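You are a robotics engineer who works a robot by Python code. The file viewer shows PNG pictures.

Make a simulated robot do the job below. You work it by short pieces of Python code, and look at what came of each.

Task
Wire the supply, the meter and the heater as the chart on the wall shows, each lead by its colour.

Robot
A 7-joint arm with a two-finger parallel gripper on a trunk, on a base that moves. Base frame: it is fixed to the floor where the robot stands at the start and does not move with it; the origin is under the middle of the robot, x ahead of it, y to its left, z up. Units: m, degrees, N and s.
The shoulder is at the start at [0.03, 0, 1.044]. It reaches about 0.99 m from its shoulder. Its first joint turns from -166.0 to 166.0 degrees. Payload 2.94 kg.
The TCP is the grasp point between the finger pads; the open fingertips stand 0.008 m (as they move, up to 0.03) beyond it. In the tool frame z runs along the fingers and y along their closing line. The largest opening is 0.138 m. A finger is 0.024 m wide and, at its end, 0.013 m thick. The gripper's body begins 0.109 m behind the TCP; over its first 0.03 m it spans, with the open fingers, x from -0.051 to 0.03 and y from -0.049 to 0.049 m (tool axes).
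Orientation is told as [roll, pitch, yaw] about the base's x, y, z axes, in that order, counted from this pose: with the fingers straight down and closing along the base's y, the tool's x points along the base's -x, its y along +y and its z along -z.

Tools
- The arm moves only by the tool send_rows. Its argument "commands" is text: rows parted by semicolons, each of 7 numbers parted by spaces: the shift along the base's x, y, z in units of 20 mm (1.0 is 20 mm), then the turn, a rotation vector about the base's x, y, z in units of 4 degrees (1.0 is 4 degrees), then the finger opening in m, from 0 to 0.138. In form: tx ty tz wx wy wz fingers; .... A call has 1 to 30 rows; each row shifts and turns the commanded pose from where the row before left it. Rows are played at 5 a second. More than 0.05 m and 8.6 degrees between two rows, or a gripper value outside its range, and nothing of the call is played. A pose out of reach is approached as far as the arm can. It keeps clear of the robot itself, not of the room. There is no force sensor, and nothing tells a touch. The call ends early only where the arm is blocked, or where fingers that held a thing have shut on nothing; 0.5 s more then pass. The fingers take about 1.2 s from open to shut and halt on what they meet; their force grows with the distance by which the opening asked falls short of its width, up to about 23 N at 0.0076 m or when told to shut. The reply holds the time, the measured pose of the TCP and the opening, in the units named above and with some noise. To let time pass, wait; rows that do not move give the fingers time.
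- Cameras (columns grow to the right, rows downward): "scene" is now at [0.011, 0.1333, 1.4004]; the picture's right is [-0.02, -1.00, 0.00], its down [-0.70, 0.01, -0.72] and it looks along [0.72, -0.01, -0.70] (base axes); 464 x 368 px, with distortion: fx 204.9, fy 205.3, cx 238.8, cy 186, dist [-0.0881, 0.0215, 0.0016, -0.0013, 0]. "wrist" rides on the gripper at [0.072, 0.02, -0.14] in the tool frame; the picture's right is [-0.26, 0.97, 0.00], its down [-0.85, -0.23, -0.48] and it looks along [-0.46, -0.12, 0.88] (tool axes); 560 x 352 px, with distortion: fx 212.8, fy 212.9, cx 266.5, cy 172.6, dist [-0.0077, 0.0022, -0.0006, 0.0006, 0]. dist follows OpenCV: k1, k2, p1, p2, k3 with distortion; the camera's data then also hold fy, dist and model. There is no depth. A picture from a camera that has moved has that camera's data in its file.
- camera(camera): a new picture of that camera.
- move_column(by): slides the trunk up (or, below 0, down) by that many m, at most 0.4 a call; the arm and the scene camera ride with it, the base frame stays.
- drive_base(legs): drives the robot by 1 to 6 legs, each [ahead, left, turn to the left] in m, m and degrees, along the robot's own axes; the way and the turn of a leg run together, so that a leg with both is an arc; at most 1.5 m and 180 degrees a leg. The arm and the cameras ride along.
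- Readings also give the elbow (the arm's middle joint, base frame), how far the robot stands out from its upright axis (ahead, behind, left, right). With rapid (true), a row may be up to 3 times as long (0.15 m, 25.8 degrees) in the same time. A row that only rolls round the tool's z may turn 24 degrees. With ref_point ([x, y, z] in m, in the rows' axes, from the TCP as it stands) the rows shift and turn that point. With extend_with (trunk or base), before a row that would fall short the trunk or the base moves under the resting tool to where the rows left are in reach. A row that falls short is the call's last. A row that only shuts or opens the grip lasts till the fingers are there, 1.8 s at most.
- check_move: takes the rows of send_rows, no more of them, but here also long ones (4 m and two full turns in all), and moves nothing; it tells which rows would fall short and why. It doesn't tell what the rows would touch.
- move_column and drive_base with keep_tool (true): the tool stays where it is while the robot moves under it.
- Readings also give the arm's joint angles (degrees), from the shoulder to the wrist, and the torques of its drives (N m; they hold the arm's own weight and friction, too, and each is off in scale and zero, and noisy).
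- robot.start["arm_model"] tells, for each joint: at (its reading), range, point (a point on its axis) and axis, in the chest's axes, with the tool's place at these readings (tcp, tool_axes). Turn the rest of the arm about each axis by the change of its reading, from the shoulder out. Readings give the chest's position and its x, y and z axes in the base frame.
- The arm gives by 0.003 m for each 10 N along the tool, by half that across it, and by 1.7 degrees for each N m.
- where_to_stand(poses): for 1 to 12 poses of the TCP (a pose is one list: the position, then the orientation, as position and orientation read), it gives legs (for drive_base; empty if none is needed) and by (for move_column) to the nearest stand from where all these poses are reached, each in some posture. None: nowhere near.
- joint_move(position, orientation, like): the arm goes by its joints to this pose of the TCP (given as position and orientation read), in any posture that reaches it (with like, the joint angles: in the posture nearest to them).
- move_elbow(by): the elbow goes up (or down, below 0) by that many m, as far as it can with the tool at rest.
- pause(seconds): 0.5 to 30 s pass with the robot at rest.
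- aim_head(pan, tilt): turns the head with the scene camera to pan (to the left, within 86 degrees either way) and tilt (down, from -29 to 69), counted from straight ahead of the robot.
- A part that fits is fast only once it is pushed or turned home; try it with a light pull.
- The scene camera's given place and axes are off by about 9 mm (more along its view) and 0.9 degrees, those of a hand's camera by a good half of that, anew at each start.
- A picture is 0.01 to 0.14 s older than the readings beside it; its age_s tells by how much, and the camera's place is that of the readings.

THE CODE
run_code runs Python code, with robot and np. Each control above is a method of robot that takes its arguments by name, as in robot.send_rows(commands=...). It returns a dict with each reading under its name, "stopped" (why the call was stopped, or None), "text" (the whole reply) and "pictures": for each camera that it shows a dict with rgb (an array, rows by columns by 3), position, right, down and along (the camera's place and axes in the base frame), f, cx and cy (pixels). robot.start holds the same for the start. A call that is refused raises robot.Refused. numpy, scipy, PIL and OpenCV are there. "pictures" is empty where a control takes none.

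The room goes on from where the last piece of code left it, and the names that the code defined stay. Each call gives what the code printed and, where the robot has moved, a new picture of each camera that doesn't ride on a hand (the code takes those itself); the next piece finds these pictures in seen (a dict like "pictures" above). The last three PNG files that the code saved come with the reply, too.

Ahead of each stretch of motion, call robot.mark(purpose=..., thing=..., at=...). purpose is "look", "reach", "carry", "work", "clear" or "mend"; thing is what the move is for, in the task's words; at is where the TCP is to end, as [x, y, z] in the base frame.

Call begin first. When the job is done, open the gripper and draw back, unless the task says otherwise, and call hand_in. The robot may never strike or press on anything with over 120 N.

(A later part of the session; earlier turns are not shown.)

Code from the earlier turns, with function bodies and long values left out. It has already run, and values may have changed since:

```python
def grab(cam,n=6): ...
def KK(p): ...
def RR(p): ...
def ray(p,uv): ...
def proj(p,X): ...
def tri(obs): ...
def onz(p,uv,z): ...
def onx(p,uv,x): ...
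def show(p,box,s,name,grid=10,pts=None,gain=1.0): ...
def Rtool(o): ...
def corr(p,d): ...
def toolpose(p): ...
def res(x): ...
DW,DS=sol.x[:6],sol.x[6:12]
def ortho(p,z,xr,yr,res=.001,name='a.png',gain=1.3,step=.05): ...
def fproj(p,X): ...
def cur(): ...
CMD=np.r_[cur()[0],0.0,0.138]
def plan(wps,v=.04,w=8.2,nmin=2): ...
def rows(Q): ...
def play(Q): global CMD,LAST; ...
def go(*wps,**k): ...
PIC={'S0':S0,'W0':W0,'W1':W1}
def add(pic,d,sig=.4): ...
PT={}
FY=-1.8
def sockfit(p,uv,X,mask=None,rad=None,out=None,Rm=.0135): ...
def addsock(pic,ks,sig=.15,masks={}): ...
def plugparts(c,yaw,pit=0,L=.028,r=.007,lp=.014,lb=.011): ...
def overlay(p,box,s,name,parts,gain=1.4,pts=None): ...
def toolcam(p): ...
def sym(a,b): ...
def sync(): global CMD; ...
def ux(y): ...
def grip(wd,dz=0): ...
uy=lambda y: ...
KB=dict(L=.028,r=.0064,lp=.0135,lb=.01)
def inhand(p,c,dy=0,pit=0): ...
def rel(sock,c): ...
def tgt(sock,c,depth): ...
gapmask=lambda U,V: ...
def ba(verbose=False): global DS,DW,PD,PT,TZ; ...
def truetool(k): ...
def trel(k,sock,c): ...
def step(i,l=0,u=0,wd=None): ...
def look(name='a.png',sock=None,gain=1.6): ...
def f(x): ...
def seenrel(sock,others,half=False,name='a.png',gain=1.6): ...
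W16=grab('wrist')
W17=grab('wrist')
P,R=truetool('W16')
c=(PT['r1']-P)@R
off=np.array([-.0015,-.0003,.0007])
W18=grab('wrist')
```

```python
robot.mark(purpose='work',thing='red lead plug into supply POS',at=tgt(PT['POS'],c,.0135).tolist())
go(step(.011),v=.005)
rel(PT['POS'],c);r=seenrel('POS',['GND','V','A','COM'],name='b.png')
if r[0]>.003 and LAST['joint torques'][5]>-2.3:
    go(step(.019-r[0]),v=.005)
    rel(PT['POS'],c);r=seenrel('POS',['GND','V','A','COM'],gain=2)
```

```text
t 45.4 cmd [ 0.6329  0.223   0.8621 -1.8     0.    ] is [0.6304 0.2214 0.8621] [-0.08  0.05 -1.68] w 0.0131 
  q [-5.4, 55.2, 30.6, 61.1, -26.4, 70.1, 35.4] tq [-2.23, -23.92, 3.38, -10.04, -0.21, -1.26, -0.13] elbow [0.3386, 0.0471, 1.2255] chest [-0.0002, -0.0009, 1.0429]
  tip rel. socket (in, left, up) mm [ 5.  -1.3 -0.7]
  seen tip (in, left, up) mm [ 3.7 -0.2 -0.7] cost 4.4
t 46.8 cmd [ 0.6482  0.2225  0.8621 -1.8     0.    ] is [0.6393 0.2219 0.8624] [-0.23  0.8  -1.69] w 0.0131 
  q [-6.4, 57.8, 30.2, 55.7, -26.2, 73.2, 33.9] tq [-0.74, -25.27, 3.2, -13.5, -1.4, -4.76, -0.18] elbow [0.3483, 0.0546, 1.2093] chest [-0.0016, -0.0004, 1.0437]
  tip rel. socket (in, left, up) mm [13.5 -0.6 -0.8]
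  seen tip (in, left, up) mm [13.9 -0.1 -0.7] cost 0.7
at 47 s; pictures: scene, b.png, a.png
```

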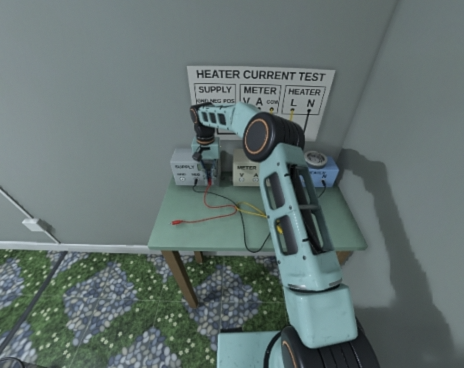

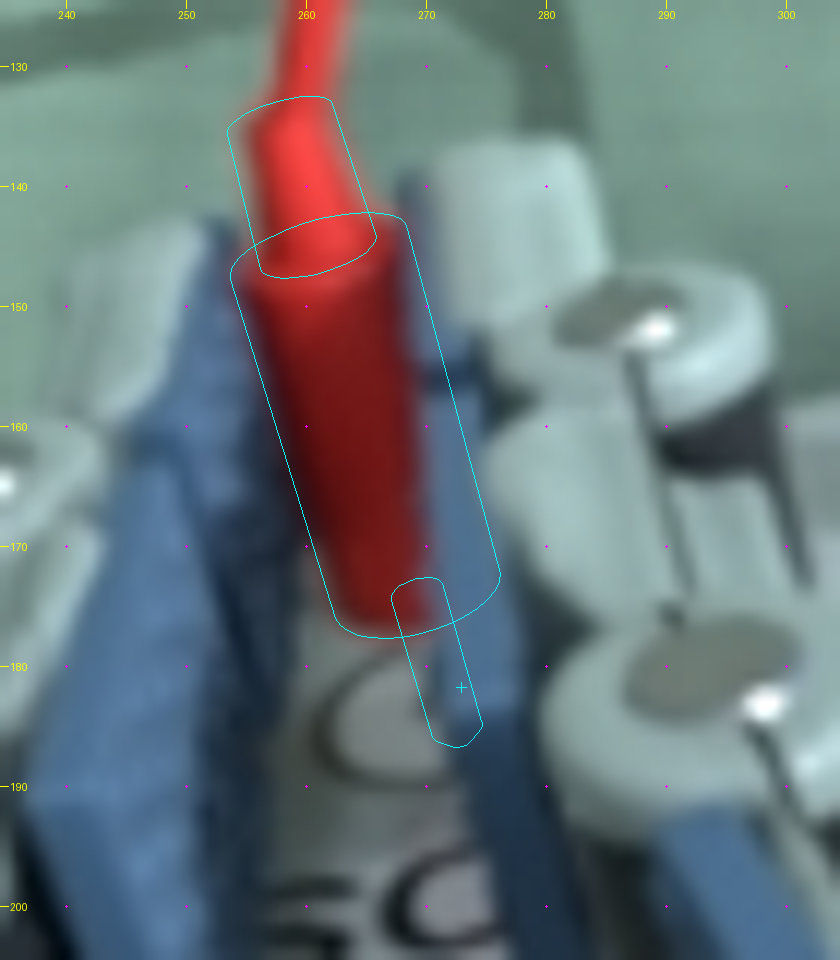

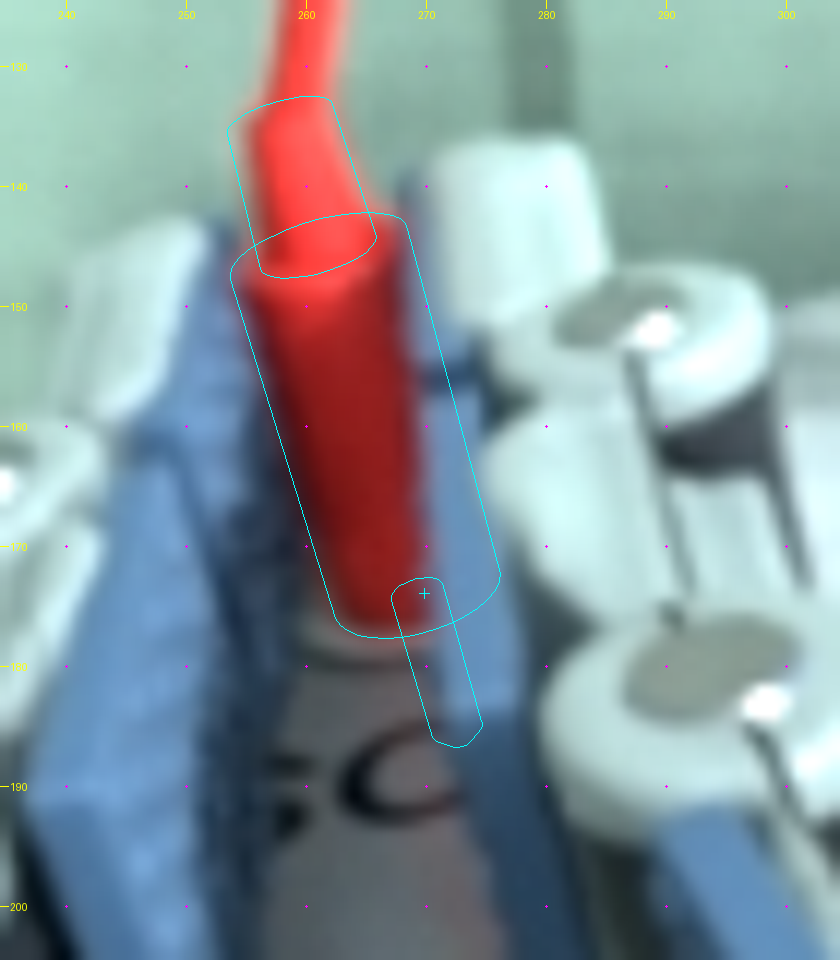

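```python
go(step(-.0098),v=.006)
r=seenrel('POS',['GND','V','A','COM'],gain=2)
S=grab('scene');ortho(corr(S,DS),.8037,(.3,.8),(-.4,.48),.00065,name='c.png');
show(S,(160,195,200,235),16,'b.png',pts=fproj(corr(S,DS),[PT['r2']]))
```

```text
t 47.7 cmd [ 0.6384  0.2228  0.8621 -1.8     0.    ] is [0.6393 0.2218 0.8625] [ 0.06 -0.18 -1.75] w 0.0131 
  q [-5.8, 56.4, 30.2, 58.5, -26.3, 70.9, 34.5] tq [-1.29, -24.39, 4.38, -7.82, 0.18, 0.63, -0.11] elbow [0.3419, 0.0489, 1.2205] chest [0.0011, -0.0005, 1.0434]
  seen tip (in, left, up) mm [13.8 -0.2 -0.5] cost 1.2
at 48 s; pictures: scene, a.png, c.png, b.png
```

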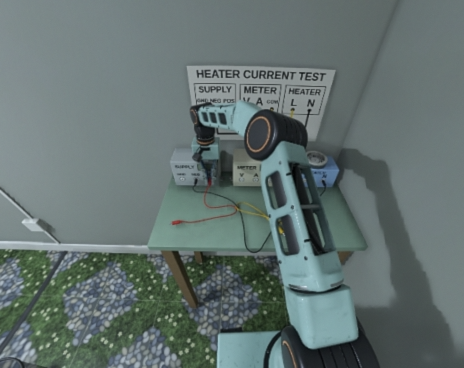

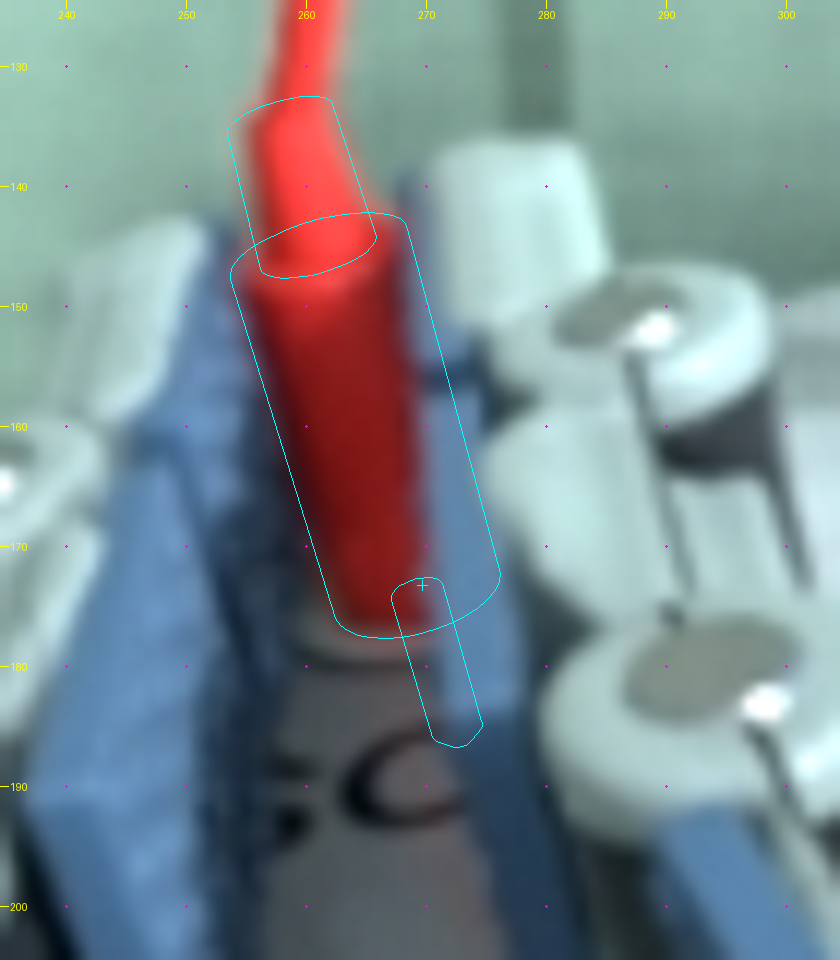

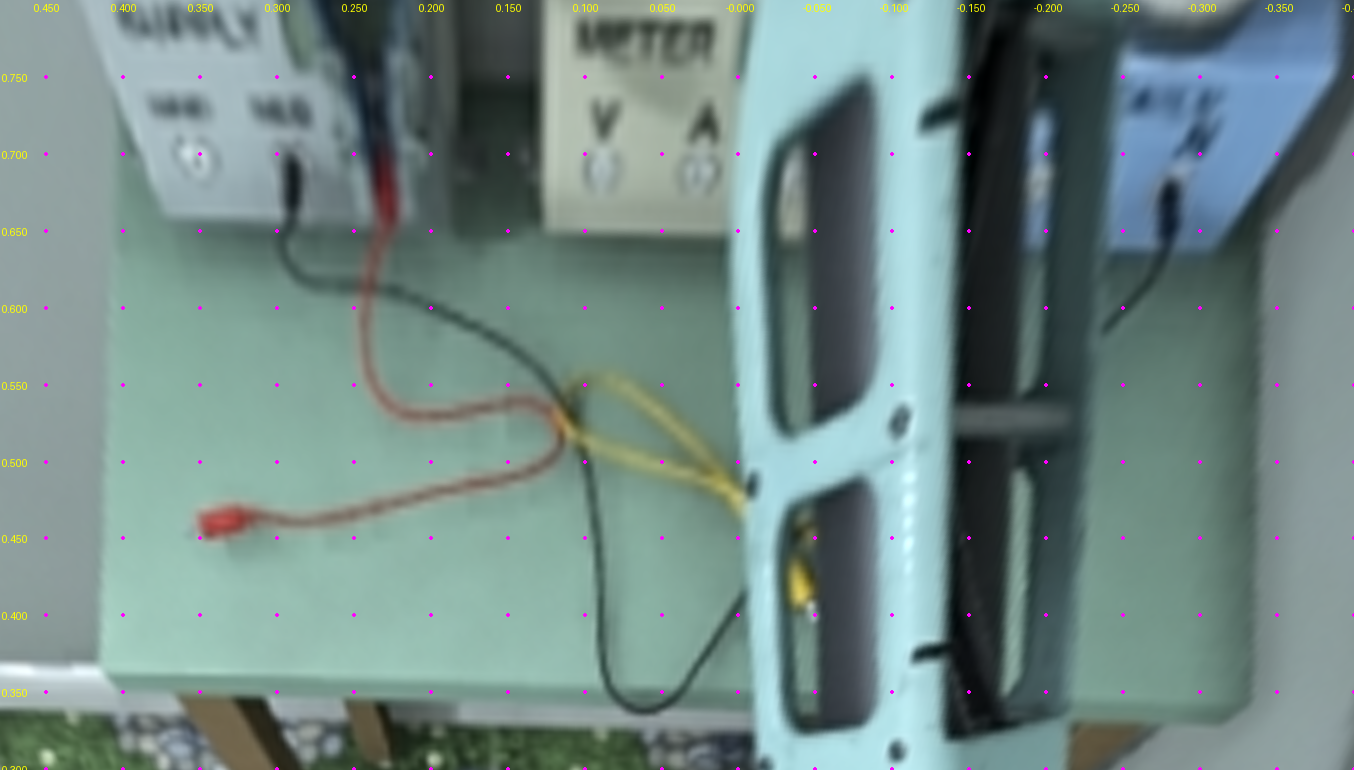

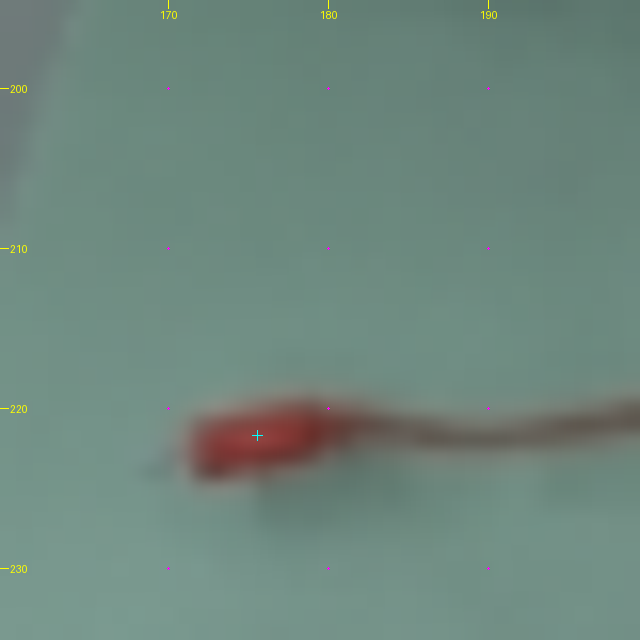

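```python
robot.mark(purpose='clear',thing='red lead plug in supply POS',at=step(-.006,0,.026)[:3])
a=np.array(step(.001,wd=.024));play(np.array([CMD,a,a]))
g=PT['r2']-.0045*ux(103.2)+[.0012,.0002,0]
robot.mark(purpose='reach',thing='red lead, second plug',at=[g[0],g[1],.8285])
go(step(-.006,0,.026),[.54,.28,.892,52,.024],[g[0],g[1],.852,103.2,.024],[g[0],g[1],.8285,103.2,.019],v=.025)
W19=grab('wrist');PIC['W19']=W19
overlay(W19,(225,115,325,195),10,'a.png',plugparts(PT['r2'],103.2,**KB),gain=1.2)
show(W19,(0,0,560,352),2.5,'b.png',grid=20,gain=1.2)
```

```text
t 48.7 cmd [ 0.6394  0.2228  0.8621 -1.8     0.024 ] is [0.6383 0.2216 0.8635] [ 0.07 -0.22 -1.61] w 0.0236 
  q [-5.8, 56.2, 30.2, 58.8, -26.3, 70.9, 34.6] tq [-1.09, -23.0, 3.18, -8.08, -0.08, 0.01, -0.1] elbow [0.3412, 0.0497, 1.2182] chest [0.0006, -0.0006, 1.0434]
t 52.8 cmd [  0.4644   0.3319   0.8285 103.2      0.019 ] is [0.4632 0.3315 0.83  ] [  0.11   0.16 103.39] w 0.0191 
  q [-4.2, 51.2, 51.3, 90.6, -44.5, 60.5, -35.3] tq [-0.78, -18.39, 5.78, -5.91, -0.09, 0.0, -0.08] elbow [0.3239, 0.0497, 1.252] chest [0.0006, -0.0006, 1.0438]
at 53 s; pictures: scene, a.png, b.png
```

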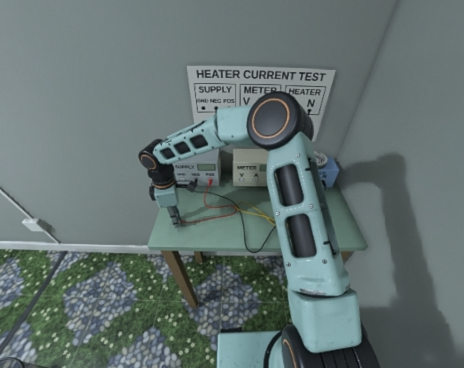

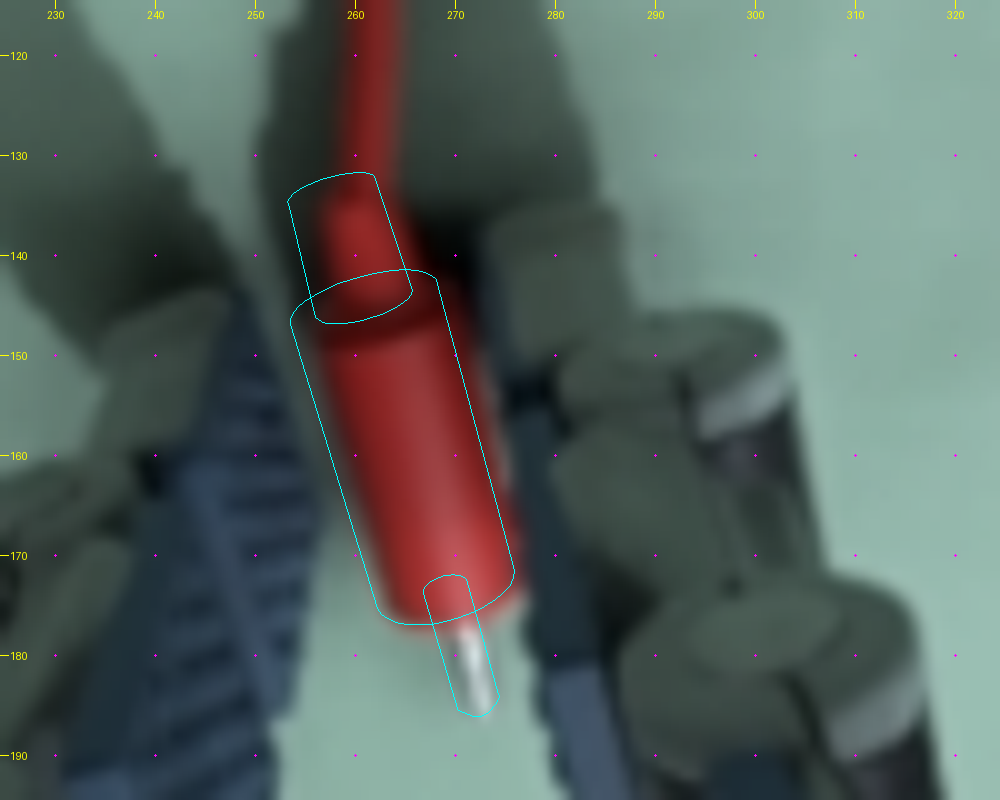

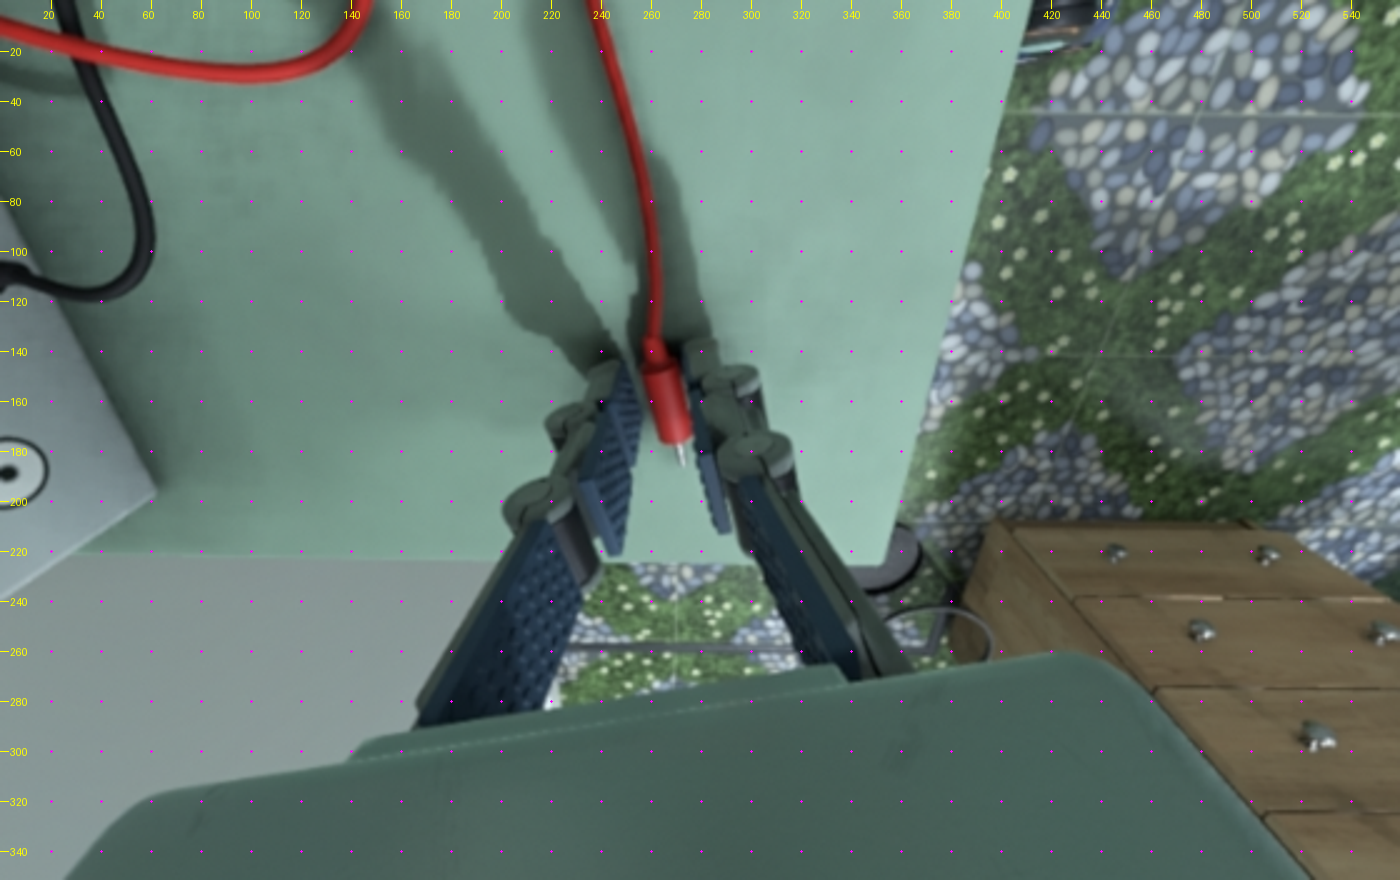

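```python
grip(0)
c=np.array([-.0051,0,.0254])
look('c.png')
assert .012<LAST['width']<.0138
robot.mark(purpose='carry',thing='red lead plug to meter A',at=tgt(PT['A'],c,.0135).tolist())
off=np.array([-.0015,0,.0007])
go([.466,.322,.86,97,0],[.50,.17,.895,45,0],[.565,.06,.882,8,0],[*(tgt(PT['A'],c,-.02)-off+[0,0,.001]),FY,0],[*(tgt(PT['A'],c,-.005)-off),FY,0],v=.028)
rel(PT['A'],c);r=seenrel('A',['V','L'],half=True)
W20=grab('wrist');show(W20,(0,0,560,352),2.5,'b.png',grid=20,gain=1.2)
```

```text
t 53.5 cmd [  0.4644   0.3319   0.8285 103.2      0.    ] is [0.4632 0.3315 0.8299] [  0.1    0.16 103.38] w 0.0129 
  q [-4.2, 51.2, 51.3, 90.7, -44.5, 60.5, -35.3] tq [-1.32, -18.8, 5.83, -6.35, -0.09, 0.09, -0.07] elbow [0.3239, 0.0497, 1.252] chest [0.0006, -0.0006, 1.0438]
t 57.4 cmd [ 0.6162  0.0329  0.8616 -1.8     0.    ] is [0.6155 0.0326 0.8615] [-0.04 -0.18 -1.7 ] w 0.0129 
  q [15.1, 45.8, 29.6, 79.0, -23.9, 61.3, 20.2] tq [-0.74, -20.87, 3.24, -7.45, -0.17, 0.0, -0.02] elbow [0.3047, -0.0548, 1.2716] chest [0.0006, -0.0006, 1.0434]
  tip rel. socket (in, left, up) mm [-4.1 -0.3 -0.7]
  seen tip (in, left, up) mm [-5.2  0.1 -0.8] cost 2.5
at 57 s; pictures: scene, c.png, a.png, b.png
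```

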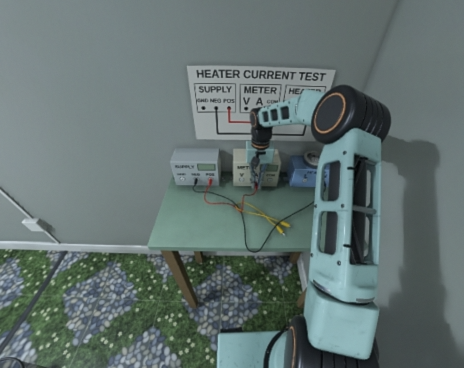

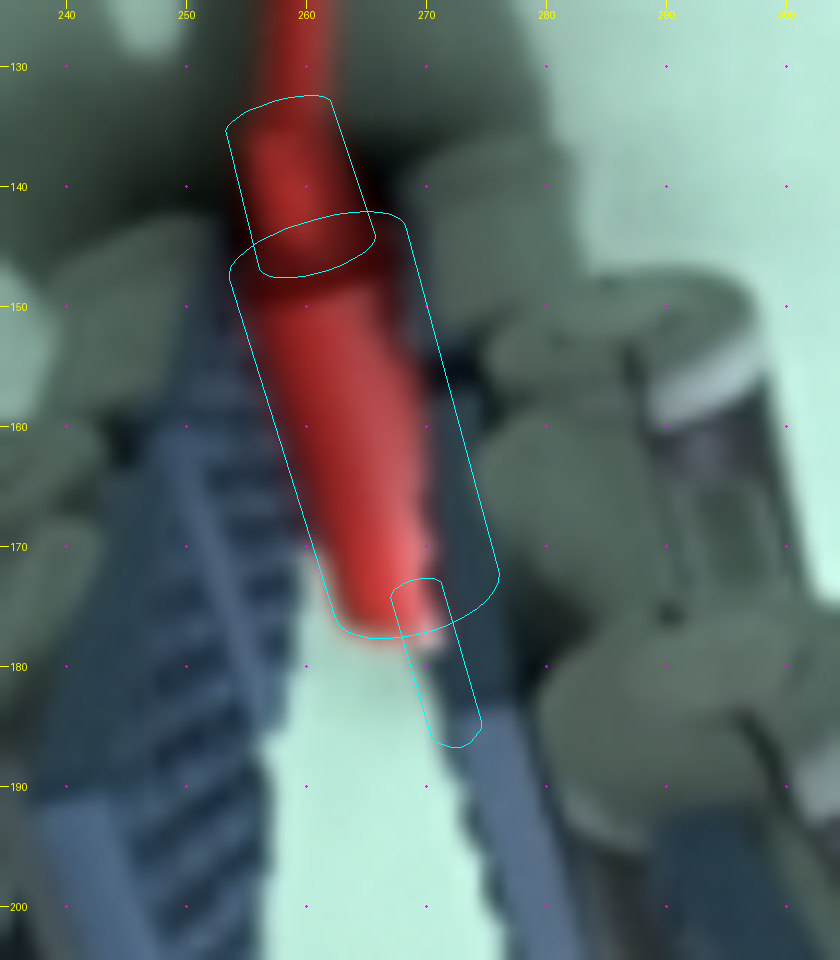

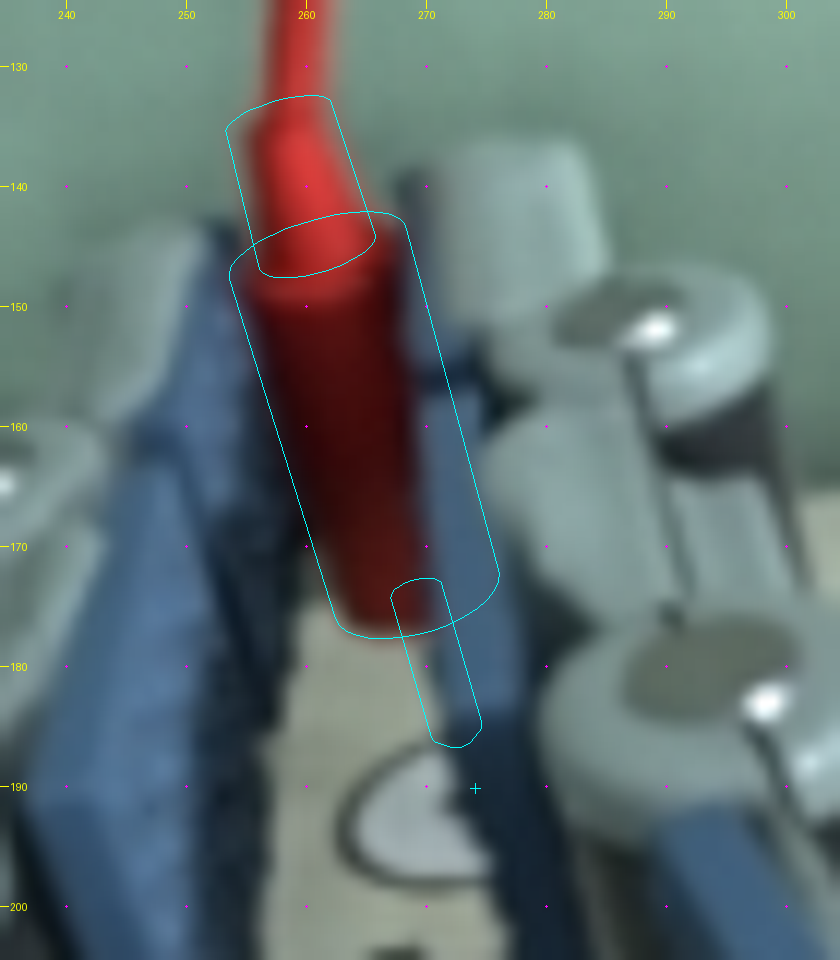

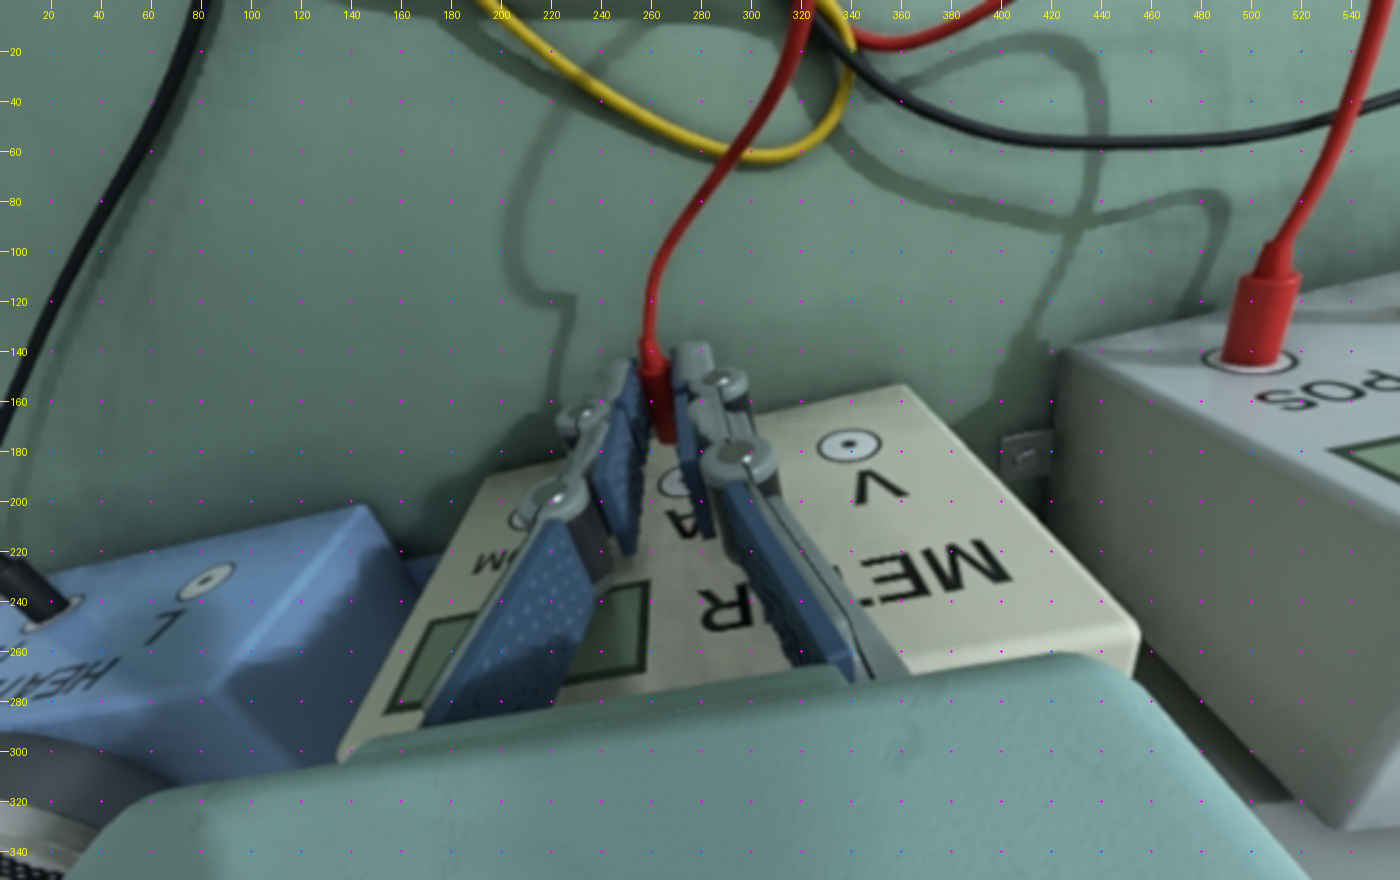

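```python
robot.mark(purpose='work',thing='red lead plug into meter A',at=tgt(PT['A'],c,.0135).tolist())
go(step(.002,0,.0007),step(.011,0,.0007),v=.005)
rel(PT['A'],c);r=seenrel('A',['V','L'],name='b.png')
if r[0]>.003 and LAST['joint torques'][5]>-2.3:
    go(step(.0195-r[0]),v=.005)
    rel(PT['A'],c);r=seenrel('A',['V','L'],gain=2)
```

```text
t 58.6 cmd [ 0.6272  0.0326  0.8623 -1.8     0.    ] is [0.624  0.0316 0.8621] [-0.04  0.14 -1.6 ] w 0.0129 
  q [14.4, 47.4, 29.3, 75.6, -23.8, 63.3, 19.5] tq [-1.5, -20.92, 3.43, -9.92, -0.38, -1.23, -0.21] elbow [0.3094, -0.053, 1.2691] chest [-0.0016, 0.0005, 1.0441]
  tip rel. socket (in, left, up) mm [ 4.2 -0.9 -0.3]
  seen tip (in, left, up) mm [ 4.  -0.4  0.8] cost 3.6
t 59.9 cmd [ 0.6427  0.0321  0.8623 -1.8     0.    ] is [0.6336 0.0314 0.8634] [-0.2   0.82 -1.64] w 0.0129 
  q [13.3, 49.6, 28.9, 71.4, -23.8, 65.9, 18.7] tq [-1.72, -23.47, 3.02, -14.84, -1.1, -5.3, -0.17] elbow [0.3195, -0.0525, 1.2545] chest [-0.0015, -0.0006, 1.0439]
  tip rel. socket (in, left, up) mm [13.6 -0.9  0.5]
  seen tip (in, left, up) mm [13.3 -0.2  0.7] cost 0.9
at 60 s; pictures: scene, b.png, a.png
```

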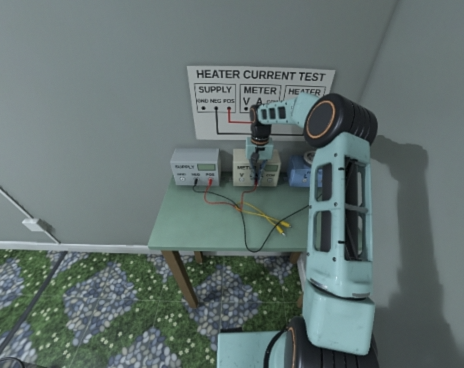

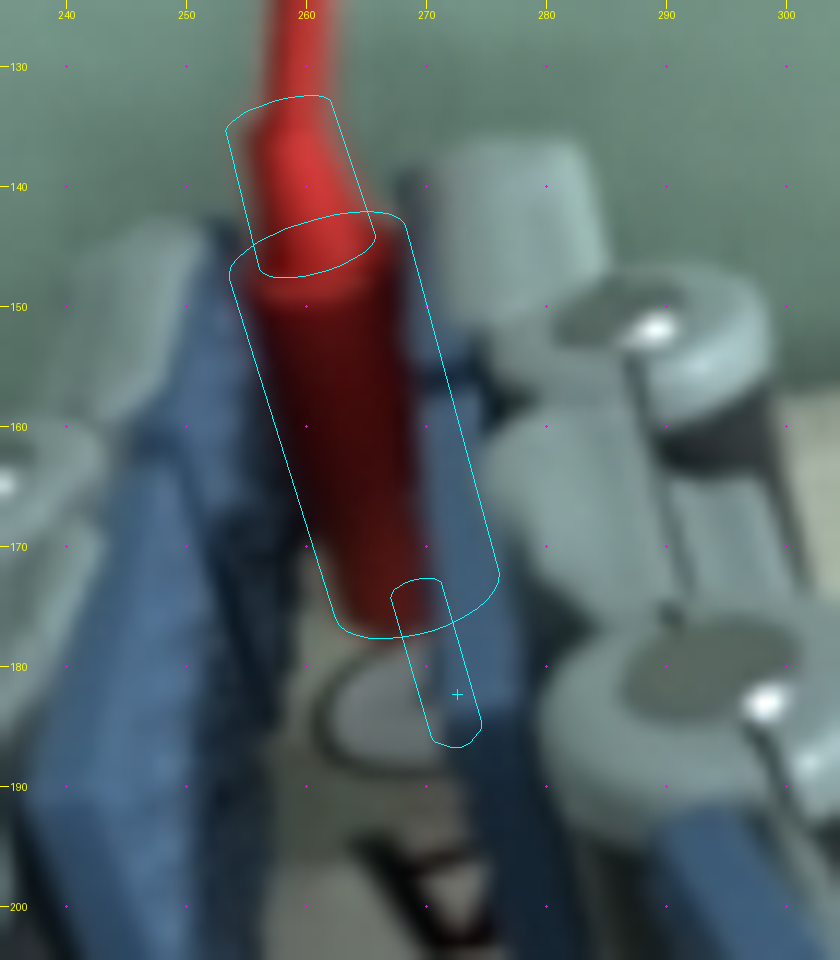

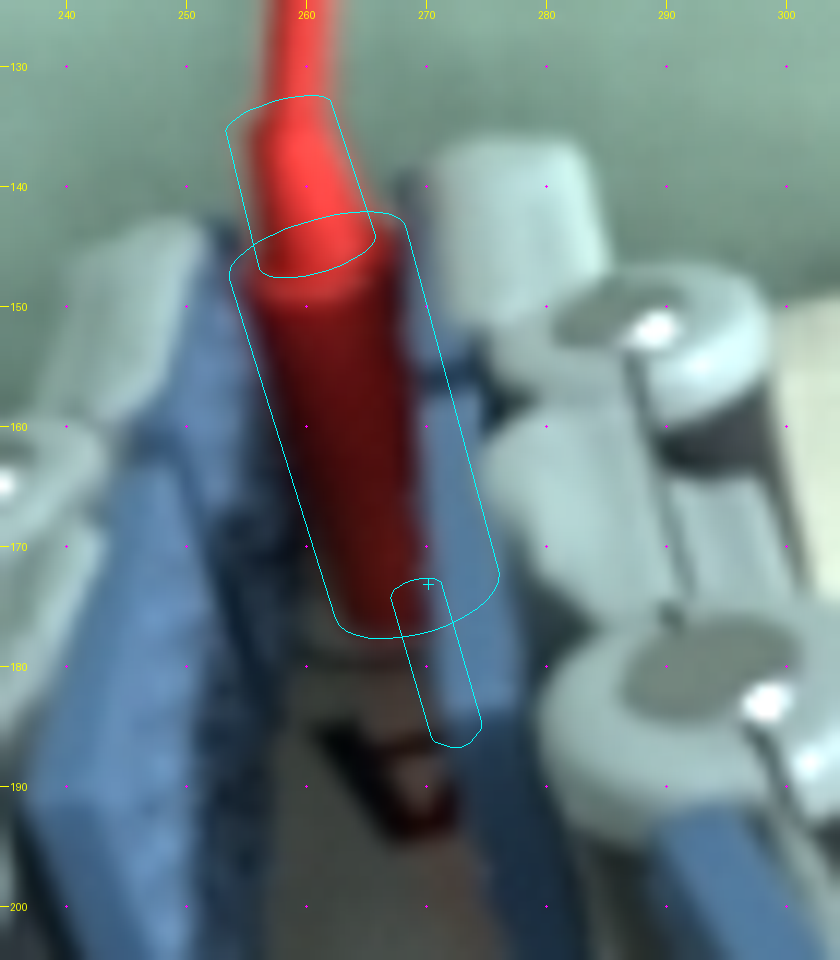

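```python
go(step(-.0102),v=.006)
r=seenrel('A',['V','L'],gain=2)
S=grab('scene',12);ortho(corr(S,DS),.8037,(.3,.8),(-.4,.48),.00065,name='c.png');
ortho(corr(S,DS),.8037,(.36,.58),(-.14,.14),.00022,name='b.png',step=.02,gain=1.5);
```

```text
t 61.0 cmd [ 0.6325  0.0324  0.8623 -1.8     0.    ] is [0.6328 0.0312 0.8624] [-0.09 -0.35 -1.69] w 0.0129 
  q [13.9, 48.1, 28.9, 74.0, -23.9, 63.4, 19.2] tq [-1.72, -21.0, 4.24, -6.56, 0.45, 1.17, -0.1] elbow [0.3154, -0.0507, 1.2598] chest [0.0008, 0.0004, 1.0438]
  seen tip (in, left, up) mm [13.3 -0.2  0.9] cost 2.2
at 61 s; pictures: scene, a.png, c.png, b.png
```

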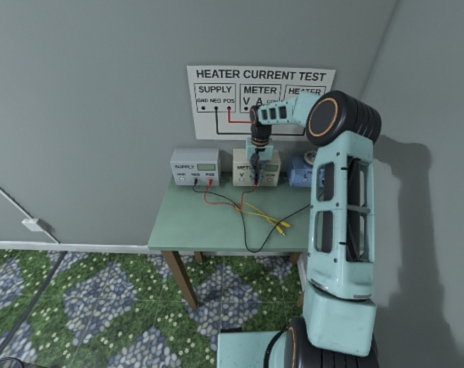

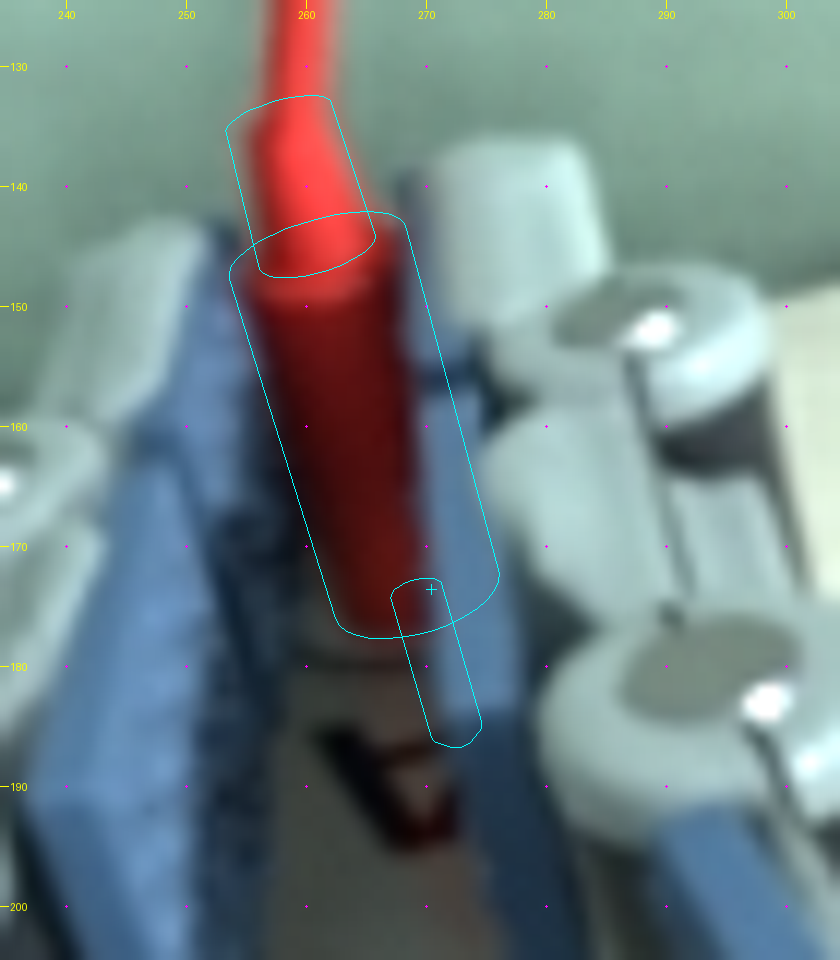

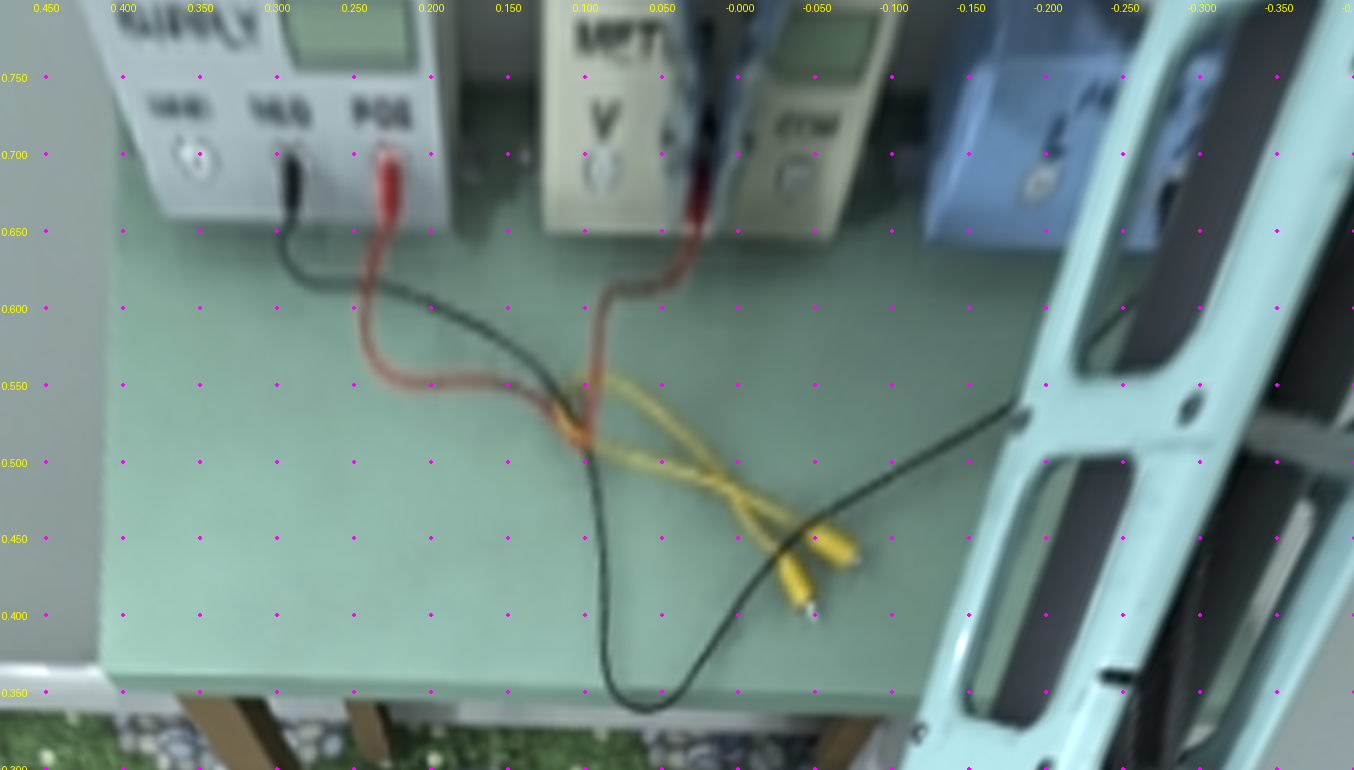

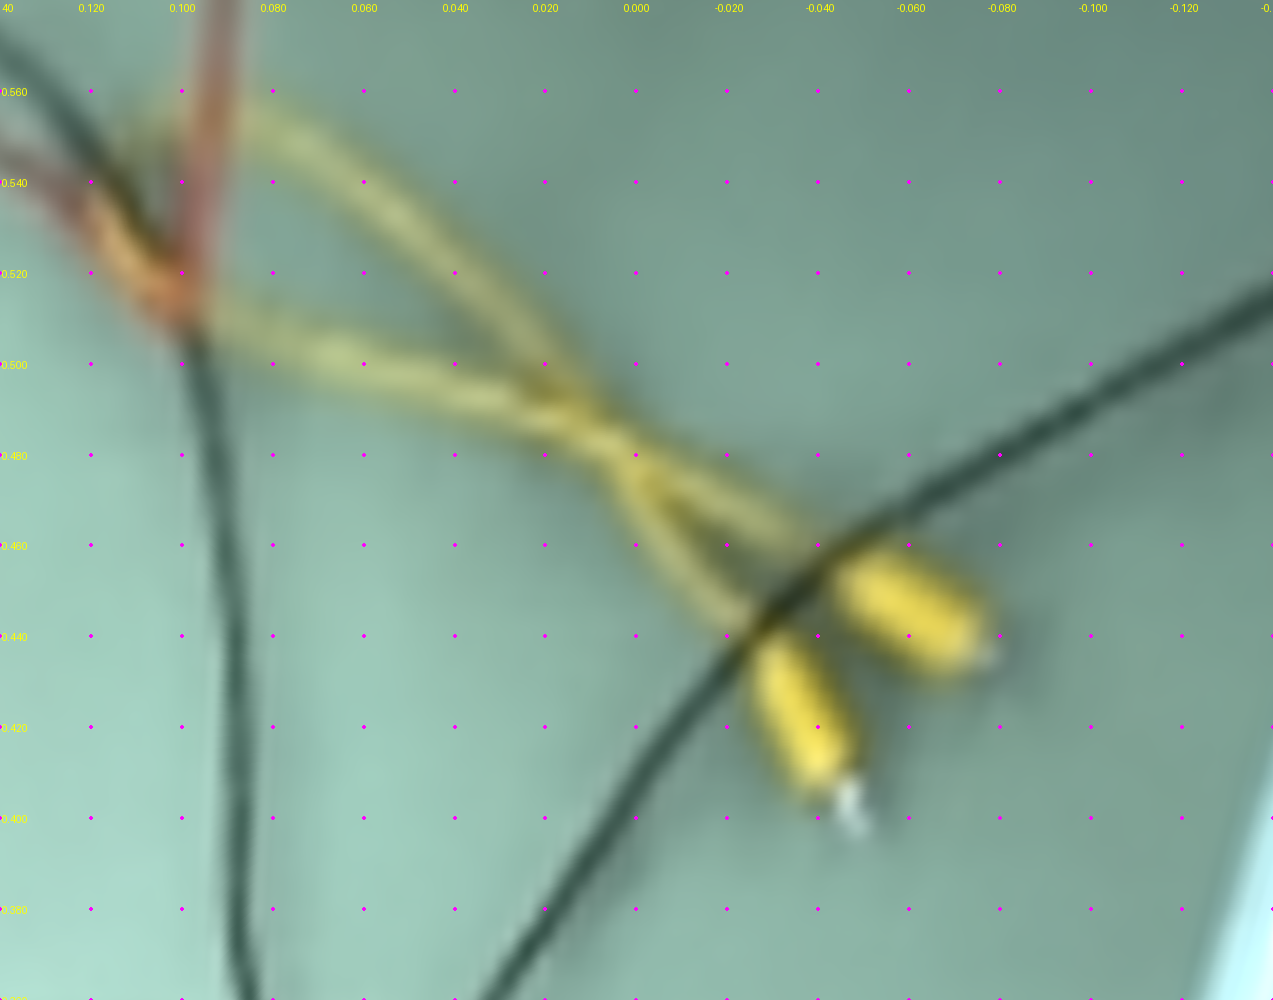

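```python
robot.mark(purpose='clear',thing='red lead plug in meter A',at=step(-.006,0,.026)[:3])
a=np.array(step(.001,wd=.024));play(np.array([CMD,a,a]))
g=np.array([.445,-.061,0])-.002*ux(-120)
robot.mark(purpose='reach',thing='yellow lead, first plug',at=[g[0],g[1],.8285])
Q=plan([step(-.006,0,.026),[.53,-.02,.895,-62,.022],[g[0],g[1],.860,-120,.018]],v=.025)
print(len(Q),robot.check_move(commands=rows(Q))['text'])
play(Q)
W21=grab('wrist');PIC['W21']=W21
show(W21,(195,85,315,185),10,'a.png',gain=1.3)
show(W21,(0,0,560,352),2.5,'b.png',grid=20,gain=1.2)
ortho(corr(W21,DW),.8037,(.38,.50),(-.11,.02),.00012,name='c.png',step=.01,gain=1.3);
```

```text
t 61.8 cmd [ 0.6335  0.0324  0.8623 -1.8     0.024 ] is [0.6318 0.0319 0.8633] [-0.06  0.21 -1.64] w 0.0234 
  q [13.8, 48.4, 28.9, 73.6, -23.8, 64.0, 19.0] tq [-1.03, -20.26, 3.1, -8.14, -0.08, 0.12, -0.11] elbow [0.314, -0.0536, 1.2579] chest [0.0003, 0.0005, 1.0439]
19 every row is in reach
t 65.8 cmd [   0.446    -0.0593    0.86   -120.        0.018 ] is [ 0.4445 -0.0594  0.8619] [   0.03    0.02 -120.19] w 0.0178 
  q [13.6, 20.6, 6.2, 117.4, -3.2, 41.9, 114.7] tq [-0.99, -14.59, 1.01, -7.48, 0.0, 0.12, -0.15] elbow [0.1881, -0.0339, 1.3695] chest [0.0014, -0.0004, 1.0447]
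at 66 s; pictures: scene, a.png, b.png, c.png
```

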